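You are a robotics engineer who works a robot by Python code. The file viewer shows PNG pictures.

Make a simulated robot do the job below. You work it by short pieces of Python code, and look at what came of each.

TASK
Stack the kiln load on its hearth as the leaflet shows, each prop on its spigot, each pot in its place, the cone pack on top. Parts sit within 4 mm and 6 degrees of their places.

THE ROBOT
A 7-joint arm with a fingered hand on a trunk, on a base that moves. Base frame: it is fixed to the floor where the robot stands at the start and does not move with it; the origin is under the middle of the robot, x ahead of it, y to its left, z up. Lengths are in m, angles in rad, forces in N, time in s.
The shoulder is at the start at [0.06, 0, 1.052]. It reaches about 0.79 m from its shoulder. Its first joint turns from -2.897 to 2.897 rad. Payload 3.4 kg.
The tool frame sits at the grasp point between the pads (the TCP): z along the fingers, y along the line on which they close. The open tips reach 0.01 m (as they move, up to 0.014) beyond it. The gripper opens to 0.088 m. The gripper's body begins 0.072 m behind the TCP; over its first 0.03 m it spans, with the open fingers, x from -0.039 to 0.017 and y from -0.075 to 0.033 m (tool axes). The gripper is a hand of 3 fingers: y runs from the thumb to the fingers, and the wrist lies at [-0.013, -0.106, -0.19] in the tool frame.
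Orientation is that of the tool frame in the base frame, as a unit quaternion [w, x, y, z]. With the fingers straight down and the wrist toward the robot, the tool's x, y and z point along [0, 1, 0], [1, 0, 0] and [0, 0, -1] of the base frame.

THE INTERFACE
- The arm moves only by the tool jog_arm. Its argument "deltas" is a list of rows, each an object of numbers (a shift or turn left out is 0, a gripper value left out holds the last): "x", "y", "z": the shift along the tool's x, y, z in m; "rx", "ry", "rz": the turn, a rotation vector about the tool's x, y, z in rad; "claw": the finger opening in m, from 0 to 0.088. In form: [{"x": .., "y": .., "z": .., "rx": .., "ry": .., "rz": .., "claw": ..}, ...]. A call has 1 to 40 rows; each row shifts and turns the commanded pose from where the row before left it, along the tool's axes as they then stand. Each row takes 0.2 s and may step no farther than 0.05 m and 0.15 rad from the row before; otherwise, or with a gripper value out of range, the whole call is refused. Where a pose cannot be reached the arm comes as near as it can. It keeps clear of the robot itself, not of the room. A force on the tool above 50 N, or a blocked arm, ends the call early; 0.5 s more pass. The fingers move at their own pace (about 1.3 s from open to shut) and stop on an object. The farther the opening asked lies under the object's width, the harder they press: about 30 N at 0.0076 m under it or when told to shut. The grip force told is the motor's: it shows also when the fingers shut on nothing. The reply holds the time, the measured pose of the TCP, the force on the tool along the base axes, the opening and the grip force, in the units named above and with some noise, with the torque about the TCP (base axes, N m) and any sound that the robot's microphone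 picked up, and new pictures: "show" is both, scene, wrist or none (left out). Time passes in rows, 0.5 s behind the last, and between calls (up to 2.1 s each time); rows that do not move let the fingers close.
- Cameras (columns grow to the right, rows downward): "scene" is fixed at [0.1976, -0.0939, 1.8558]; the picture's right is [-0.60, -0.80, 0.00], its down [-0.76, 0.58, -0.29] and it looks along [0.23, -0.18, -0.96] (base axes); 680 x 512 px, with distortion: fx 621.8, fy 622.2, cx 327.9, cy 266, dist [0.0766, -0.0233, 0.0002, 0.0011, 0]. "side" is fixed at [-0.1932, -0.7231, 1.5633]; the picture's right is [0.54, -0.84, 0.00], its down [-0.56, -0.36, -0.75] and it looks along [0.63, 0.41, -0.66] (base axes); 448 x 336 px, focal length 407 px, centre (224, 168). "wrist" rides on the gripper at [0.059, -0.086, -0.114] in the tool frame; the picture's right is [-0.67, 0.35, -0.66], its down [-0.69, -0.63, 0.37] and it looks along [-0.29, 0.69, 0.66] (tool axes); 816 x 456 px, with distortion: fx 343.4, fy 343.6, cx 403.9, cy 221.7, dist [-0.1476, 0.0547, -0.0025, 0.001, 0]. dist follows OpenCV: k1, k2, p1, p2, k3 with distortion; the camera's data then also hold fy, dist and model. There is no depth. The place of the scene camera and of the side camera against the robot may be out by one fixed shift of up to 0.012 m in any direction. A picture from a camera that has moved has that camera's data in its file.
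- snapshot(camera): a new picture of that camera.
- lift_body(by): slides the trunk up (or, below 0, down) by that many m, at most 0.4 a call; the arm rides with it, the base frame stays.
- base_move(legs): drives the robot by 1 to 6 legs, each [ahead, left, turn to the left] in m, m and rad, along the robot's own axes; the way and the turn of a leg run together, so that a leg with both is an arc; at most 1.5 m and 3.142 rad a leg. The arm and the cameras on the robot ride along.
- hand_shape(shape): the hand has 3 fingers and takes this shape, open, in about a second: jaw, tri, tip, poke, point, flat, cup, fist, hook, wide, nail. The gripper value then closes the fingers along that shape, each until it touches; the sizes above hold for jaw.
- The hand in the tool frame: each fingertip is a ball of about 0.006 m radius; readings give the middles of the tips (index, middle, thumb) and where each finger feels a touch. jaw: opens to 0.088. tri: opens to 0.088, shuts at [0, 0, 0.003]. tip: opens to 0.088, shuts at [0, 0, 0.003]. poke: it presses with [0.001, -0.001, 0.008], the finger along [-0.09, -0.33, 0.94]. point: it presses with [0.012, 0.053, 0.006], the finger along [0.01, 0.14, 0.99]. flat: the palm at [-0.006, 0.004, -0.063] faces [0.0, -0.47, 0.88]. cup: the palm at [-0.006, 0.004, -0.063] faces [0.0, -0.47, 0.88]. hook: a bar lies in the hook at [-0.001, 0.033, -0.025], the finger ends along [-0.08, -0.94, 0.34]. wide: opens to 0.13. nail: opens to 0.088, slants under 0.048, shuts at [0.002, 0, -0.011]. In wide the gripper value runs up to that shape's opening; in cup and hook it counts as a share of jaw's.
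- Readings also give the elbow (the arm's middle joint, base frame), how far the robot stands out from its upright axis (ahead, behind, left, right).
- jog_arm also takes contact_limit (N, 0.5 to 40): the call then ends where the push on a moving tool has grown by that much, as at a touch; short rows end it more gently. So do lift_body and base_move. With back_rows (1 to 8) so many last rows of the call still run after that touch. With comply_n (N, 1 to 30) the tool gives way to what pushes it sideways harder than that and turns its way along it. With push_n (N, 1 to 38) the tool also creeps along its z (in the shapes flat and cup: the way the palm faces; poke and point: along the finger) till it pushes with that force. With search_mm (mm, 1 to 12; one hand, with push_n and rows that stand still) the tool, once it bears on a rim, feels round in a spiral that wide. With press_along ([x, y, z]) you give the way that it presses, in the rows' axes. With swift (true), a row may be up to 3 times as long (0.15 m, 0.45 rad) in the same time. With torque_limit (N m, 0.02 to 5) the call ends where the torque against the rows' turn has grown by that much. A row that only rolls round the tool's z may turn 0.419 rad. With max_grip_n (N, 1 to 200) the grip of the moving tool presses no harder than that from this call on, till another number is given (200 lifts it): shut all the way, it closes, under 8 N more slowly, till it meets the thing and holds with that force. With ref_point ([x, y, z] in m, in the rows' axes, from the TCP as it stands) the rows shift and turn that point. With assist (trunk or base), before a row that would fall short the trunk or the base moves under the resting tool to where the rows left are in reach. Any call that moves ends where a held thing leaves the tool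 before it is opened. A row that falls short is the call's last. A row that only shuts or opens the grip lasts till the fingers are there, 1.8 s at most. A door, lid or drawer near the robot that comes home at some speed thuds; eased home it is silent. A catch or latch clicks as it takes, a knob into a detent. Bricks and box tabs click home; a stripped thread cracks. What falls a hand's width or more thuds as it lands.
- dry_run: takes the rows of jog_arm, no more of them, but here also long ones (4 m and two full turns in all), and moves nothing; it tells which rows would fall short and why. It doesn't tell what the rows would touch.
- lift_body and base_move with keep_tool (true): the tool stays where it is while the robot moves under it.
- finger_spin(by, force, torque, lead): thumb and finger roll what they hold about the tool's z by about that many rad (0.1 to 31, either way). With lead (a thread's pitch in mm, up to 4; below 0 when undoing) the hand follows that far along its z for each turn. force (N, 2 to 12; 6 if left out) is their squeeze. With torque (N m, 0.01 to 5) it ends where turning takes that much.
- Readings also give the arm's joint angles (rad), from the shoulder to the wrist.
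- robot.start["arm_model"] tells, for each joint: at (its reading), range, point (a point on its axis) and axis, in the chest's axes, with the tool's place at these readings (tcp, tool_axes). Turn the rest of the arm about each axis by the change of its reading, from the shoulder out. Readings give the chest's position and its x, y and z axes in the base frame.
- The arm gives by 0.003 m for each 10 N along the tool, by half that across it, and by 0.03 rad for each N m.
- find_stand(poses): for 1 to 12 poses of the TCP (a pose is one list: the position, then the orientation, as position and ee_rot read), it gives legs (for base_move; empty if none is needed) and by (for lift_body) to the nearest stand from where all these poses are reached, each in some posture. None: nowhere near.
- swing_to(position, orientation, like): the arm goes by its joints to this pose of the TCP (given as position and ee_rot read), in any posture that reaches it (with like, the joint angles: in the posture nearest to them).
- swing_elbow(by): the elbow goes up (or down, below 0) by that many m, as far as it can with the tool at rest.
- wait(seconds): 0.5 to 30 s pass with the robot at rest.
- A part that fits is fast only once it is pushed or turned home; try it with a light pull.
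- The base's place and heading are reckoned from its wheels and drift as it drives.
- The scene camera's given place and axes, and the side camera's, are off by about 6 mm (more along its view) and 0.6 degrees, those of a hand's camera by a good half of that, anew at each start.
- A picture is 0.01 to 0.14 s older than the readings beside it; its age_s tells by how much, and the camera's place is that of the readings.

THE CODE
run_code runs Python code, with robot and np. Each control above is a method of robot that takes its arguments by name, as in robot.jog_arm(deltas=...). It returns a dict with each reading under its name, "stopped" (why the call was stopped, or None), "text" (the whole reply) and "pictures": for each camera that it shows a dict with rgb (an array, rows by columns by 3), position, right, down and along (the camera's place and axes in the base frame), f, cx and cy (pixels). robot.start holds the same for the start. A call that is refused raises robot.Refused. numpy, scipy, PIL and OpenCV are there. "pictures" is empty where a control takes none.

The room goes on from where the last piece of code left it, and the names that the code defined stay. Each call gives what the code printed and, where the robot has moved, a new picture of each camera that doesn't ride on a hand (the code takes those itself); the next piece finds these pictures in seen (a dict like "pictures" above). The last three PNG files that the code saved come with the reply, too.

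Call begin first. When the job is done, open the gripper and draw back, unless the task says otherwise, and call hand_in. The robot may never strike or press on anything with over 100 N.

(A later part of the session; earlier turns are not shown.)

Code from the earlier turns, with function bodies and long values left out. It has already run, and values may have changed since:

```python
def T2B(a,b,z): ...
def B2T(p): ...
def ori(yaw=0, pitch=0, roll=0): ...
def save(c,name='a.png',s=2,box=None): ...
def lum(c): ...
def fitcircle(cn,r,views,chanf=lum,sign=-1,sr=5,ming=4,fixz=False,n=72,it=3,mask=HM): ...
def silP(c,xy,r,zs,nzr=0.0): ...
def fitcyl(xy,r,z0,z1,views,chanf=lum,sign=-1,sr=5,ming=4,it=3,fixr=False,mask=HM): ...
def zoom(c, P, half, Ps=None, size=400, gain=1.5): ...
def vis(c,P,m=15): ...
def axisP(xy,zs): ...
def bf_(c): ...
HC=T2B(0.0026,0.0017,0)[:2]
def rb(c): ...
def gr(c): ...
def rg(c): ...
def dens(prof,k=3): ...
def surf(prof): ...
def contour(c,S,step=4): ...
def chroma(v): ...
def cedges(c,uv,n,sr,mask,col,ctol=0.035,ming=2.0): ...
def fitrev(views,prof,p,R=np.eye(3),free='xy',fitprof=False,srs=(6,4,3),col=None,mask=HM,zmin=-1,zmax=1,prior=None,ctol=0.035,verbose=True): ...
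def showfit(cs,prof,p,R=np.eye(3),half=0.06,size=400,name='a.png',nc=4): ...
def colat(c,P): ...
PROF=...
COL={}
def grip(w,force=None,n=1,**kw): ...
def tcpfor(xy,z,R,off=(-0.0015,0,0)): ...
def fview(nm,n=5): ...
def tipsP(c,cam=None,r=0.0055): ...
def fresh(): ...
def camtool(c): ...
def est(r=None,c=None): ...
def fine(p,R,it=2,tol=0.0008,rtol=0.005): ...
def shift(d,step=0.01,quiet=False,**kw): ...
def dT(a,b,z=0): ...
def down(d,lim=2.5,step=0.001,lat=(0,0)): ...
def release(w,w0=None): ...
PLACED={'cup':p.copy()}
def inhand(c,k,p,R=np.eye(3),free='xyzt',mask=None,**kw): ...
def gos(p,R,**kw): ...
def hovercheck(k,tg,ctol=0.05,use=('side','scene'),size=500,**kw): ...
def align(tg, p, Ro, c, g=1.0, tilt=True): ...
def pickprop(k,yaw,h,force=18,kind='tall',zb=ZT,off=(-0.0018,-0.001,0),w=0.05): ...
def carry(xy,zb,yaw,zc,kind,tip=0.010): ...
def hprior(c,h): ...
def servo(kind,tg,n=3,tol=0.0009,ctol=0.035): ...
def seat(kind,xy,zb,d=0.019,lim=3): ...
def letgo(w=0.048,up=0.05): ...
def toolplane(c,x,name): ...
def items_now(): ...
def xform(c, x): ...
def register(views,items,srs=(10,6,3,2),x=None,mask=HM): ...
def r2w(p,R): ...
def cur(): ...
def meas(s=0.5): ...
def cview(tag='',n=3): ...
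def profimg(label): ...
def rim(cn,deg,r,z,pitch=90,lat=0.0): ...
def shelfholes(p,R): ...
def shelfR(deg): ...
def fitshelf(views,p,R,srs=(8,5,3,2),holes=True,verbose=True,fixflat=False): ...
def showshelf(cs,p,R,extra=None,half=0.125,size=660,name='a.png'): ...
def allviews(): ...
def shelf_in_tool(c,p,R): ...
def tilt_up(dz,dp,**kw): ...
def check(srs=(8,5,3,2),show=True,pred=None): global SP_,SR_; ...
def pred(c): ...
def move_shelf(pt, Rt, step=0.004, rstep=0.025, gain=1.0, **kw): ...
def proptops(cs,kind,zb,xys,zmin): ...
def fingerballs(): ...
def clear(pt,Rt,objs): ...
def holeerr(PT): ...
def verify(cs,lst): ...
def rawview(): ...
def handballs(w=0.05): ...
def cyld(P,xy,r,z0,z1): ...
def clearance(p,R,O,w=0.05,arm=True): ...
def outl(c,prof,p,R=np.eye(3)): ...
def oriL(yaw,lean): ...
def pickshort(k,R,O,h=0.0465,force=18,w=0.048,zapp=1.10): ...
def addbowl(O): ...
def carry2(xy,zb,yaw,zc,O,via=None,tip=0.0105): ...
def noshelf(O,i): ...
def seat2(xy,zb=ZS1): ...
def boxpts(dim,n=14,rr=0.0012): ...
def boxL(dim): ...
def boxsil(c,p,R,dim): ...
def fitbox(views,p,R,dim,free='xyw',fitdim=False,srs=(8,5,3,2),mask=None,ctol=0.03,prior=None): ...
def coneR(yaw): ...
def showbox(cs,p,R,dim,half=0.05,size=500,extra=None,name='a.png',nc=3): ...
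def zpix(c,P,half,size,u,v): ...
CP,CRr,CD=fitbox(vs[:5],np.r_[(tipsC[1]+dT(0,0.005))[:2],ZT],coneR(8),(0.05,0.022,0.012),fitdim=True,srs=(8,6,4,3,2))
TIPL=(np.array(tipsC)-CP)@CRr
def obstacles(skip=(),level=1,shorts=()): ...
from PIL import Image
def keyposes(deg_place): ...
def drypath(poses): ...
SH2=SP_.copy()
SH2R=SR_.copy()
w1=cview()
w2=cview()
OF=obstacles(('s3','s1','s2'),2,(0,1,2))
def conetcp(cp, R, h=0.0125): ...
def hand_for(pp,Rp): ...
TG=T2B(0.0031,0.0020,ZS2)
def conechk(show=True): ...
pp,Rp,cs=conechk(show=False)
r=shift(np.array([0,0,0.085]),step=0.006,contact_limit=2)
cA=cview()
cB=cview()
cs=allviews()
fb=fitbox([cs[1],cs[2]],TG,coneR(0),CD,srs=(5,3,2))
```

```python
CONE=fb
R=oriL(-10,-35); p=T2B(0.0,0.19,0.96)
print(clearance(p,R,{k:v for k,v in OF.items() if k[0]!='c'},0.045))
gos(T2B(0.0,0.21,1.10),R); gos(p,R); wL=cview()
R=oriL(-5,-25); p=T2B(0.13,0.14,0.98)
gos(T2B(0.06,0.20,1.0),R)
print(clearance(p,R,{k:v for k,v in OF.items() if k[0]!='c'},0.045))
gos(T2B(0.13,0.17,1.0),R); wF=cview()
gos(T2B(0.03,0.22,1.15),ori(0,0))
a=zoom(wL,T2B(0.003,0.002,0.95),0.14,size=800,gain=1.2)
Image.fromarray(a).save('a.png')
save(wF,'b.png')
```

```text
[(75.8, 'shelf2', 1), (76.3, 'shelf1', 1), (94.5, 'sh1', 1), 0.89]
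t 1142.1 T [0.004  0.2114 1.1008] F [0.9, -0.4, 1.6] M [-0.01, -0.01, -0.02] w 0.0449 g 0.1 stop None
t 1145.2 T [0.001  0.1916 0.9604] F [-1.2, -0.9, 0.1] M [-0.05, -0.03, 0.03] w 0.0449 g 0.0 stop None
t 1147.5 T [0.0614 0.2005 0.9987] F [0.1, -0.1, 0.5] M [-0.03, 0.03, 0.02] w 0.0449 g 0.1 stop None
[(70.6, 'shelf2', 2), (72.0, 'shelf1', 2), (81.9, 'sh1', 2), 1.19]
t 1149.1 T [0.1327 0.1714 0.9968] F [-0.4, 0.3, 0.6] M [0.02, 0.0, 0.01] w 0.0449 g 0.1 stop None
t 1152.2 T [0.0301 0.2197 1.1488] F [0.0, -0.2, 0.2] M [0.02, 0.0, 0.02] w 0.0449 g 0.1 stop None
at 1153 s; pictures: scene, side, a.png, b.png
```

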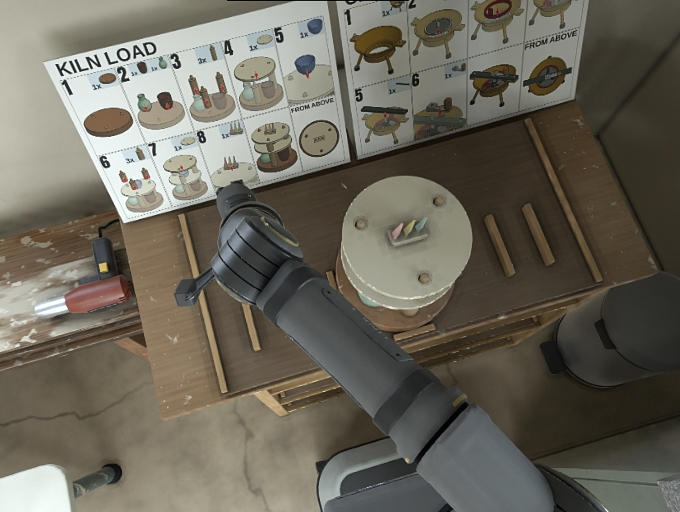

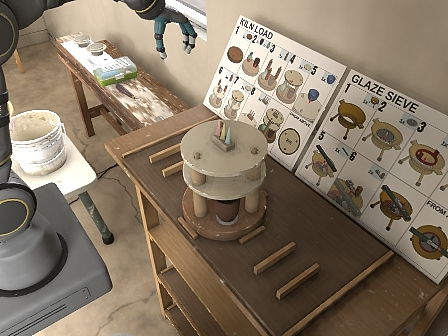

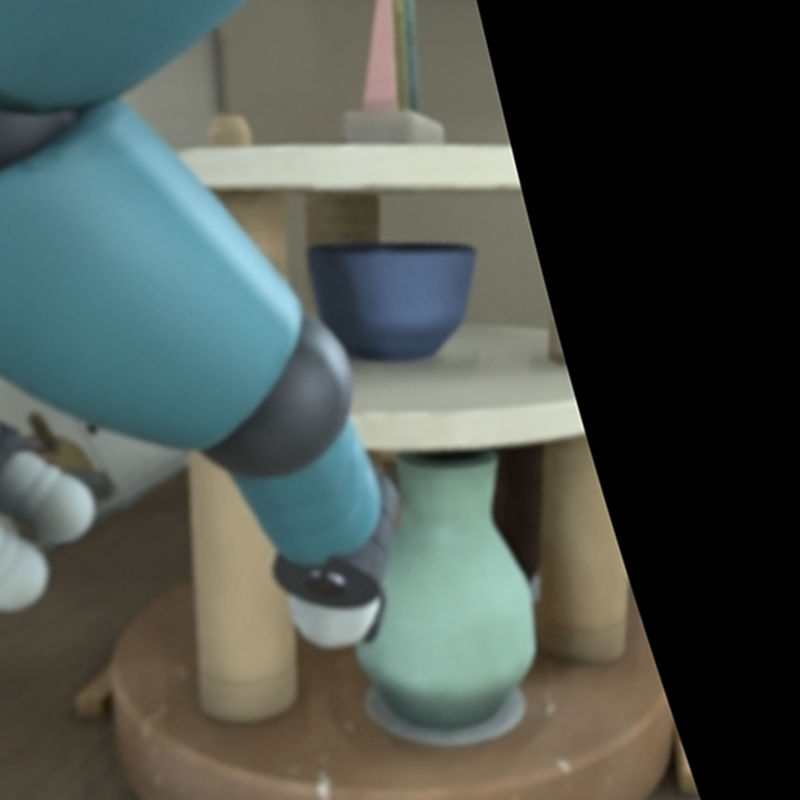

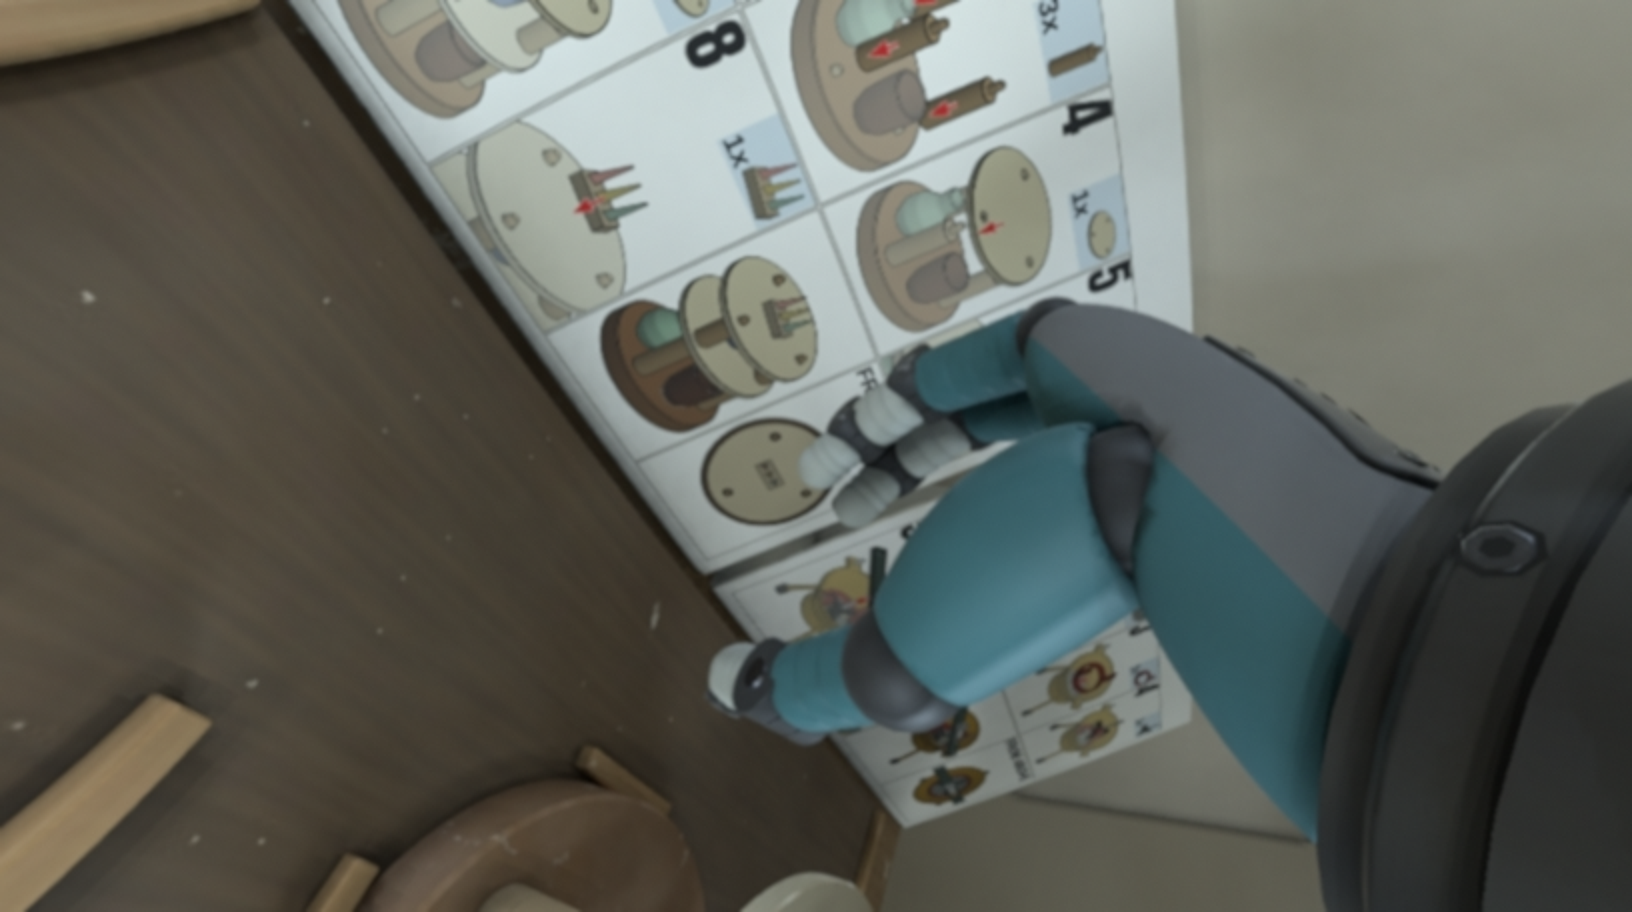

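```python
gos(T2B(-0.10,0.27,1.20),ori(0,0),claw=0.07)
r=robot.wait(seconds=3); meas(0.5)
cs=allviews()
print('hearth centre',np.round(B2T(np.r_[HC[:2],0]),4))
s=fitshelf(cs[1:],SH2,SH2R)
fitbox(cs[1:],CONE[0],CONE[1],CD,srs=(3,2))
fitbox([cA],CONE[0],CONE[1],CD,srs=(5,3,2)); fitbox([cB],CONE[0],CONE[1],CD,srs=(5,3,2))
for k,vs in (('bowl',[w1,w2,wL]),('cup',[w1,w2]),('vase',[wL])):
    print(k,'placed',np.round(B2T(PLACED[k]),4))
    try: fitrev(vs,PROF[k],PLACED[k],free='xy',col=COL.get(k),srs=(6,4,3))
    except Exception as e: print(e)
Image.fromarray(np.hstack([zoom(cs[1],T2B(0.003,0.002,0.99),0.15,size=750,gain=1.0),zoom(cs[2],T2B(0.003,0.002,0.96),0.16,size=750,gain=1.0)])).save('a.png')
```

```text
t 1154.2 T [-0.0978  0.2718  1.1998] F [-0.4, 0.1, -0.9] M [-0.01, 0.01, 0.02] w 0.0707 g 0.1 stop None
hearth centre [0.0026 0.0017 0.    ]
shelf T [0.0035 0.0023 1.02  ] normal [0.001 0.002 1.   ] hole deg -0.5 n [241, 24, 24, 24, 73, 21] med 0.26
box T [0.0033 0.0026 1.0302] yaw -1.9 axis [0. 0. 1.] dim [0.0502 0.0239 0.014 ] [50, 50] 0.39
box T [0.0058 0.0006 1.0302] yaw 1.0 axis [0. 0. 1.] dim [0.0502 0.0239 0.014 ] [29] 0.2
box T [0.0019 0.0039 1.0302] yaw -0.9 axis [0. 0. 1.] dim [0.0502 0.0239 0.014 ] [29] 0.24
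bowl placed [0.0039 0.0022 0.9652]
fit T [0.0016 0.0015 0.9652] axis [0. 0. 1.] n [52, 94, 55] med px 1.24
cup placed [-0.023  -0.0442  0.8637]
fit T [-0.025  -0.0444  0.8637] axis [0. 0. 1.] n [34, 43] med px 0.4
vase placed [-0.0246  0.0482  0.8637]
fit T [-0.022   0.0498  0.8637] axis [0. 0. 1.] n [79] med px 0.37
at 1159 s; pictures: scene, side, a.png
```

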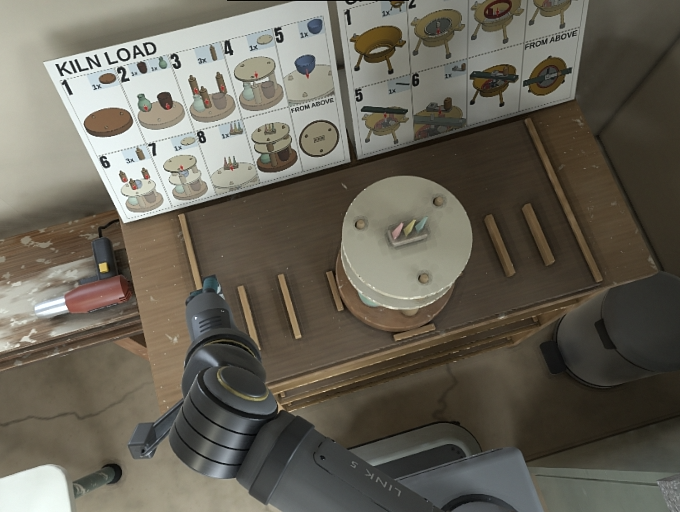

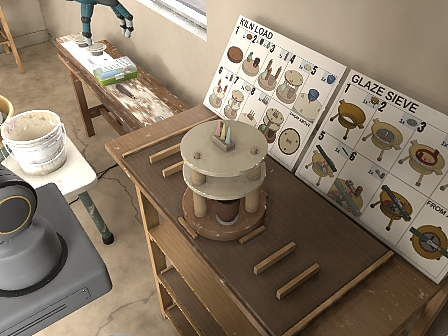

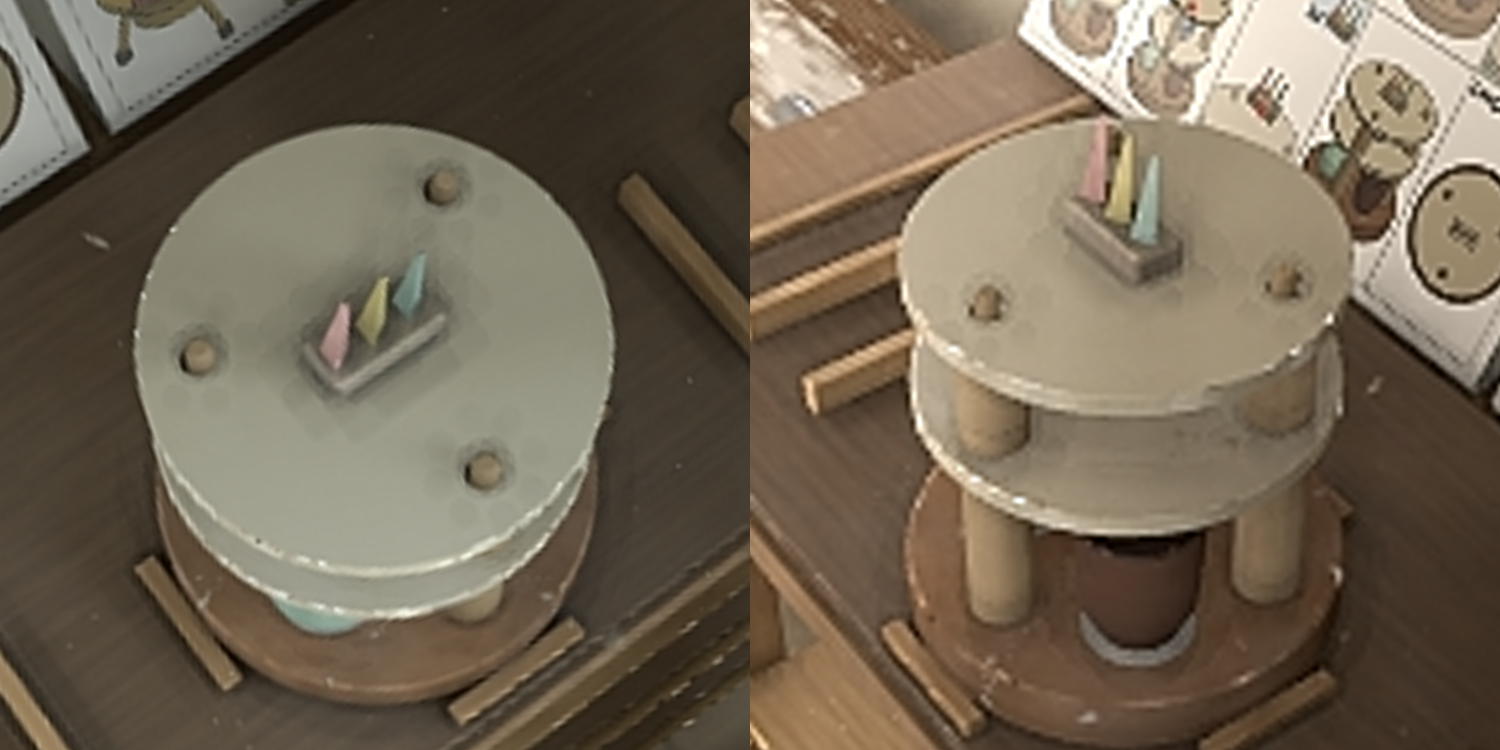

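Request:
hand_in()

```text
Handed in.
```

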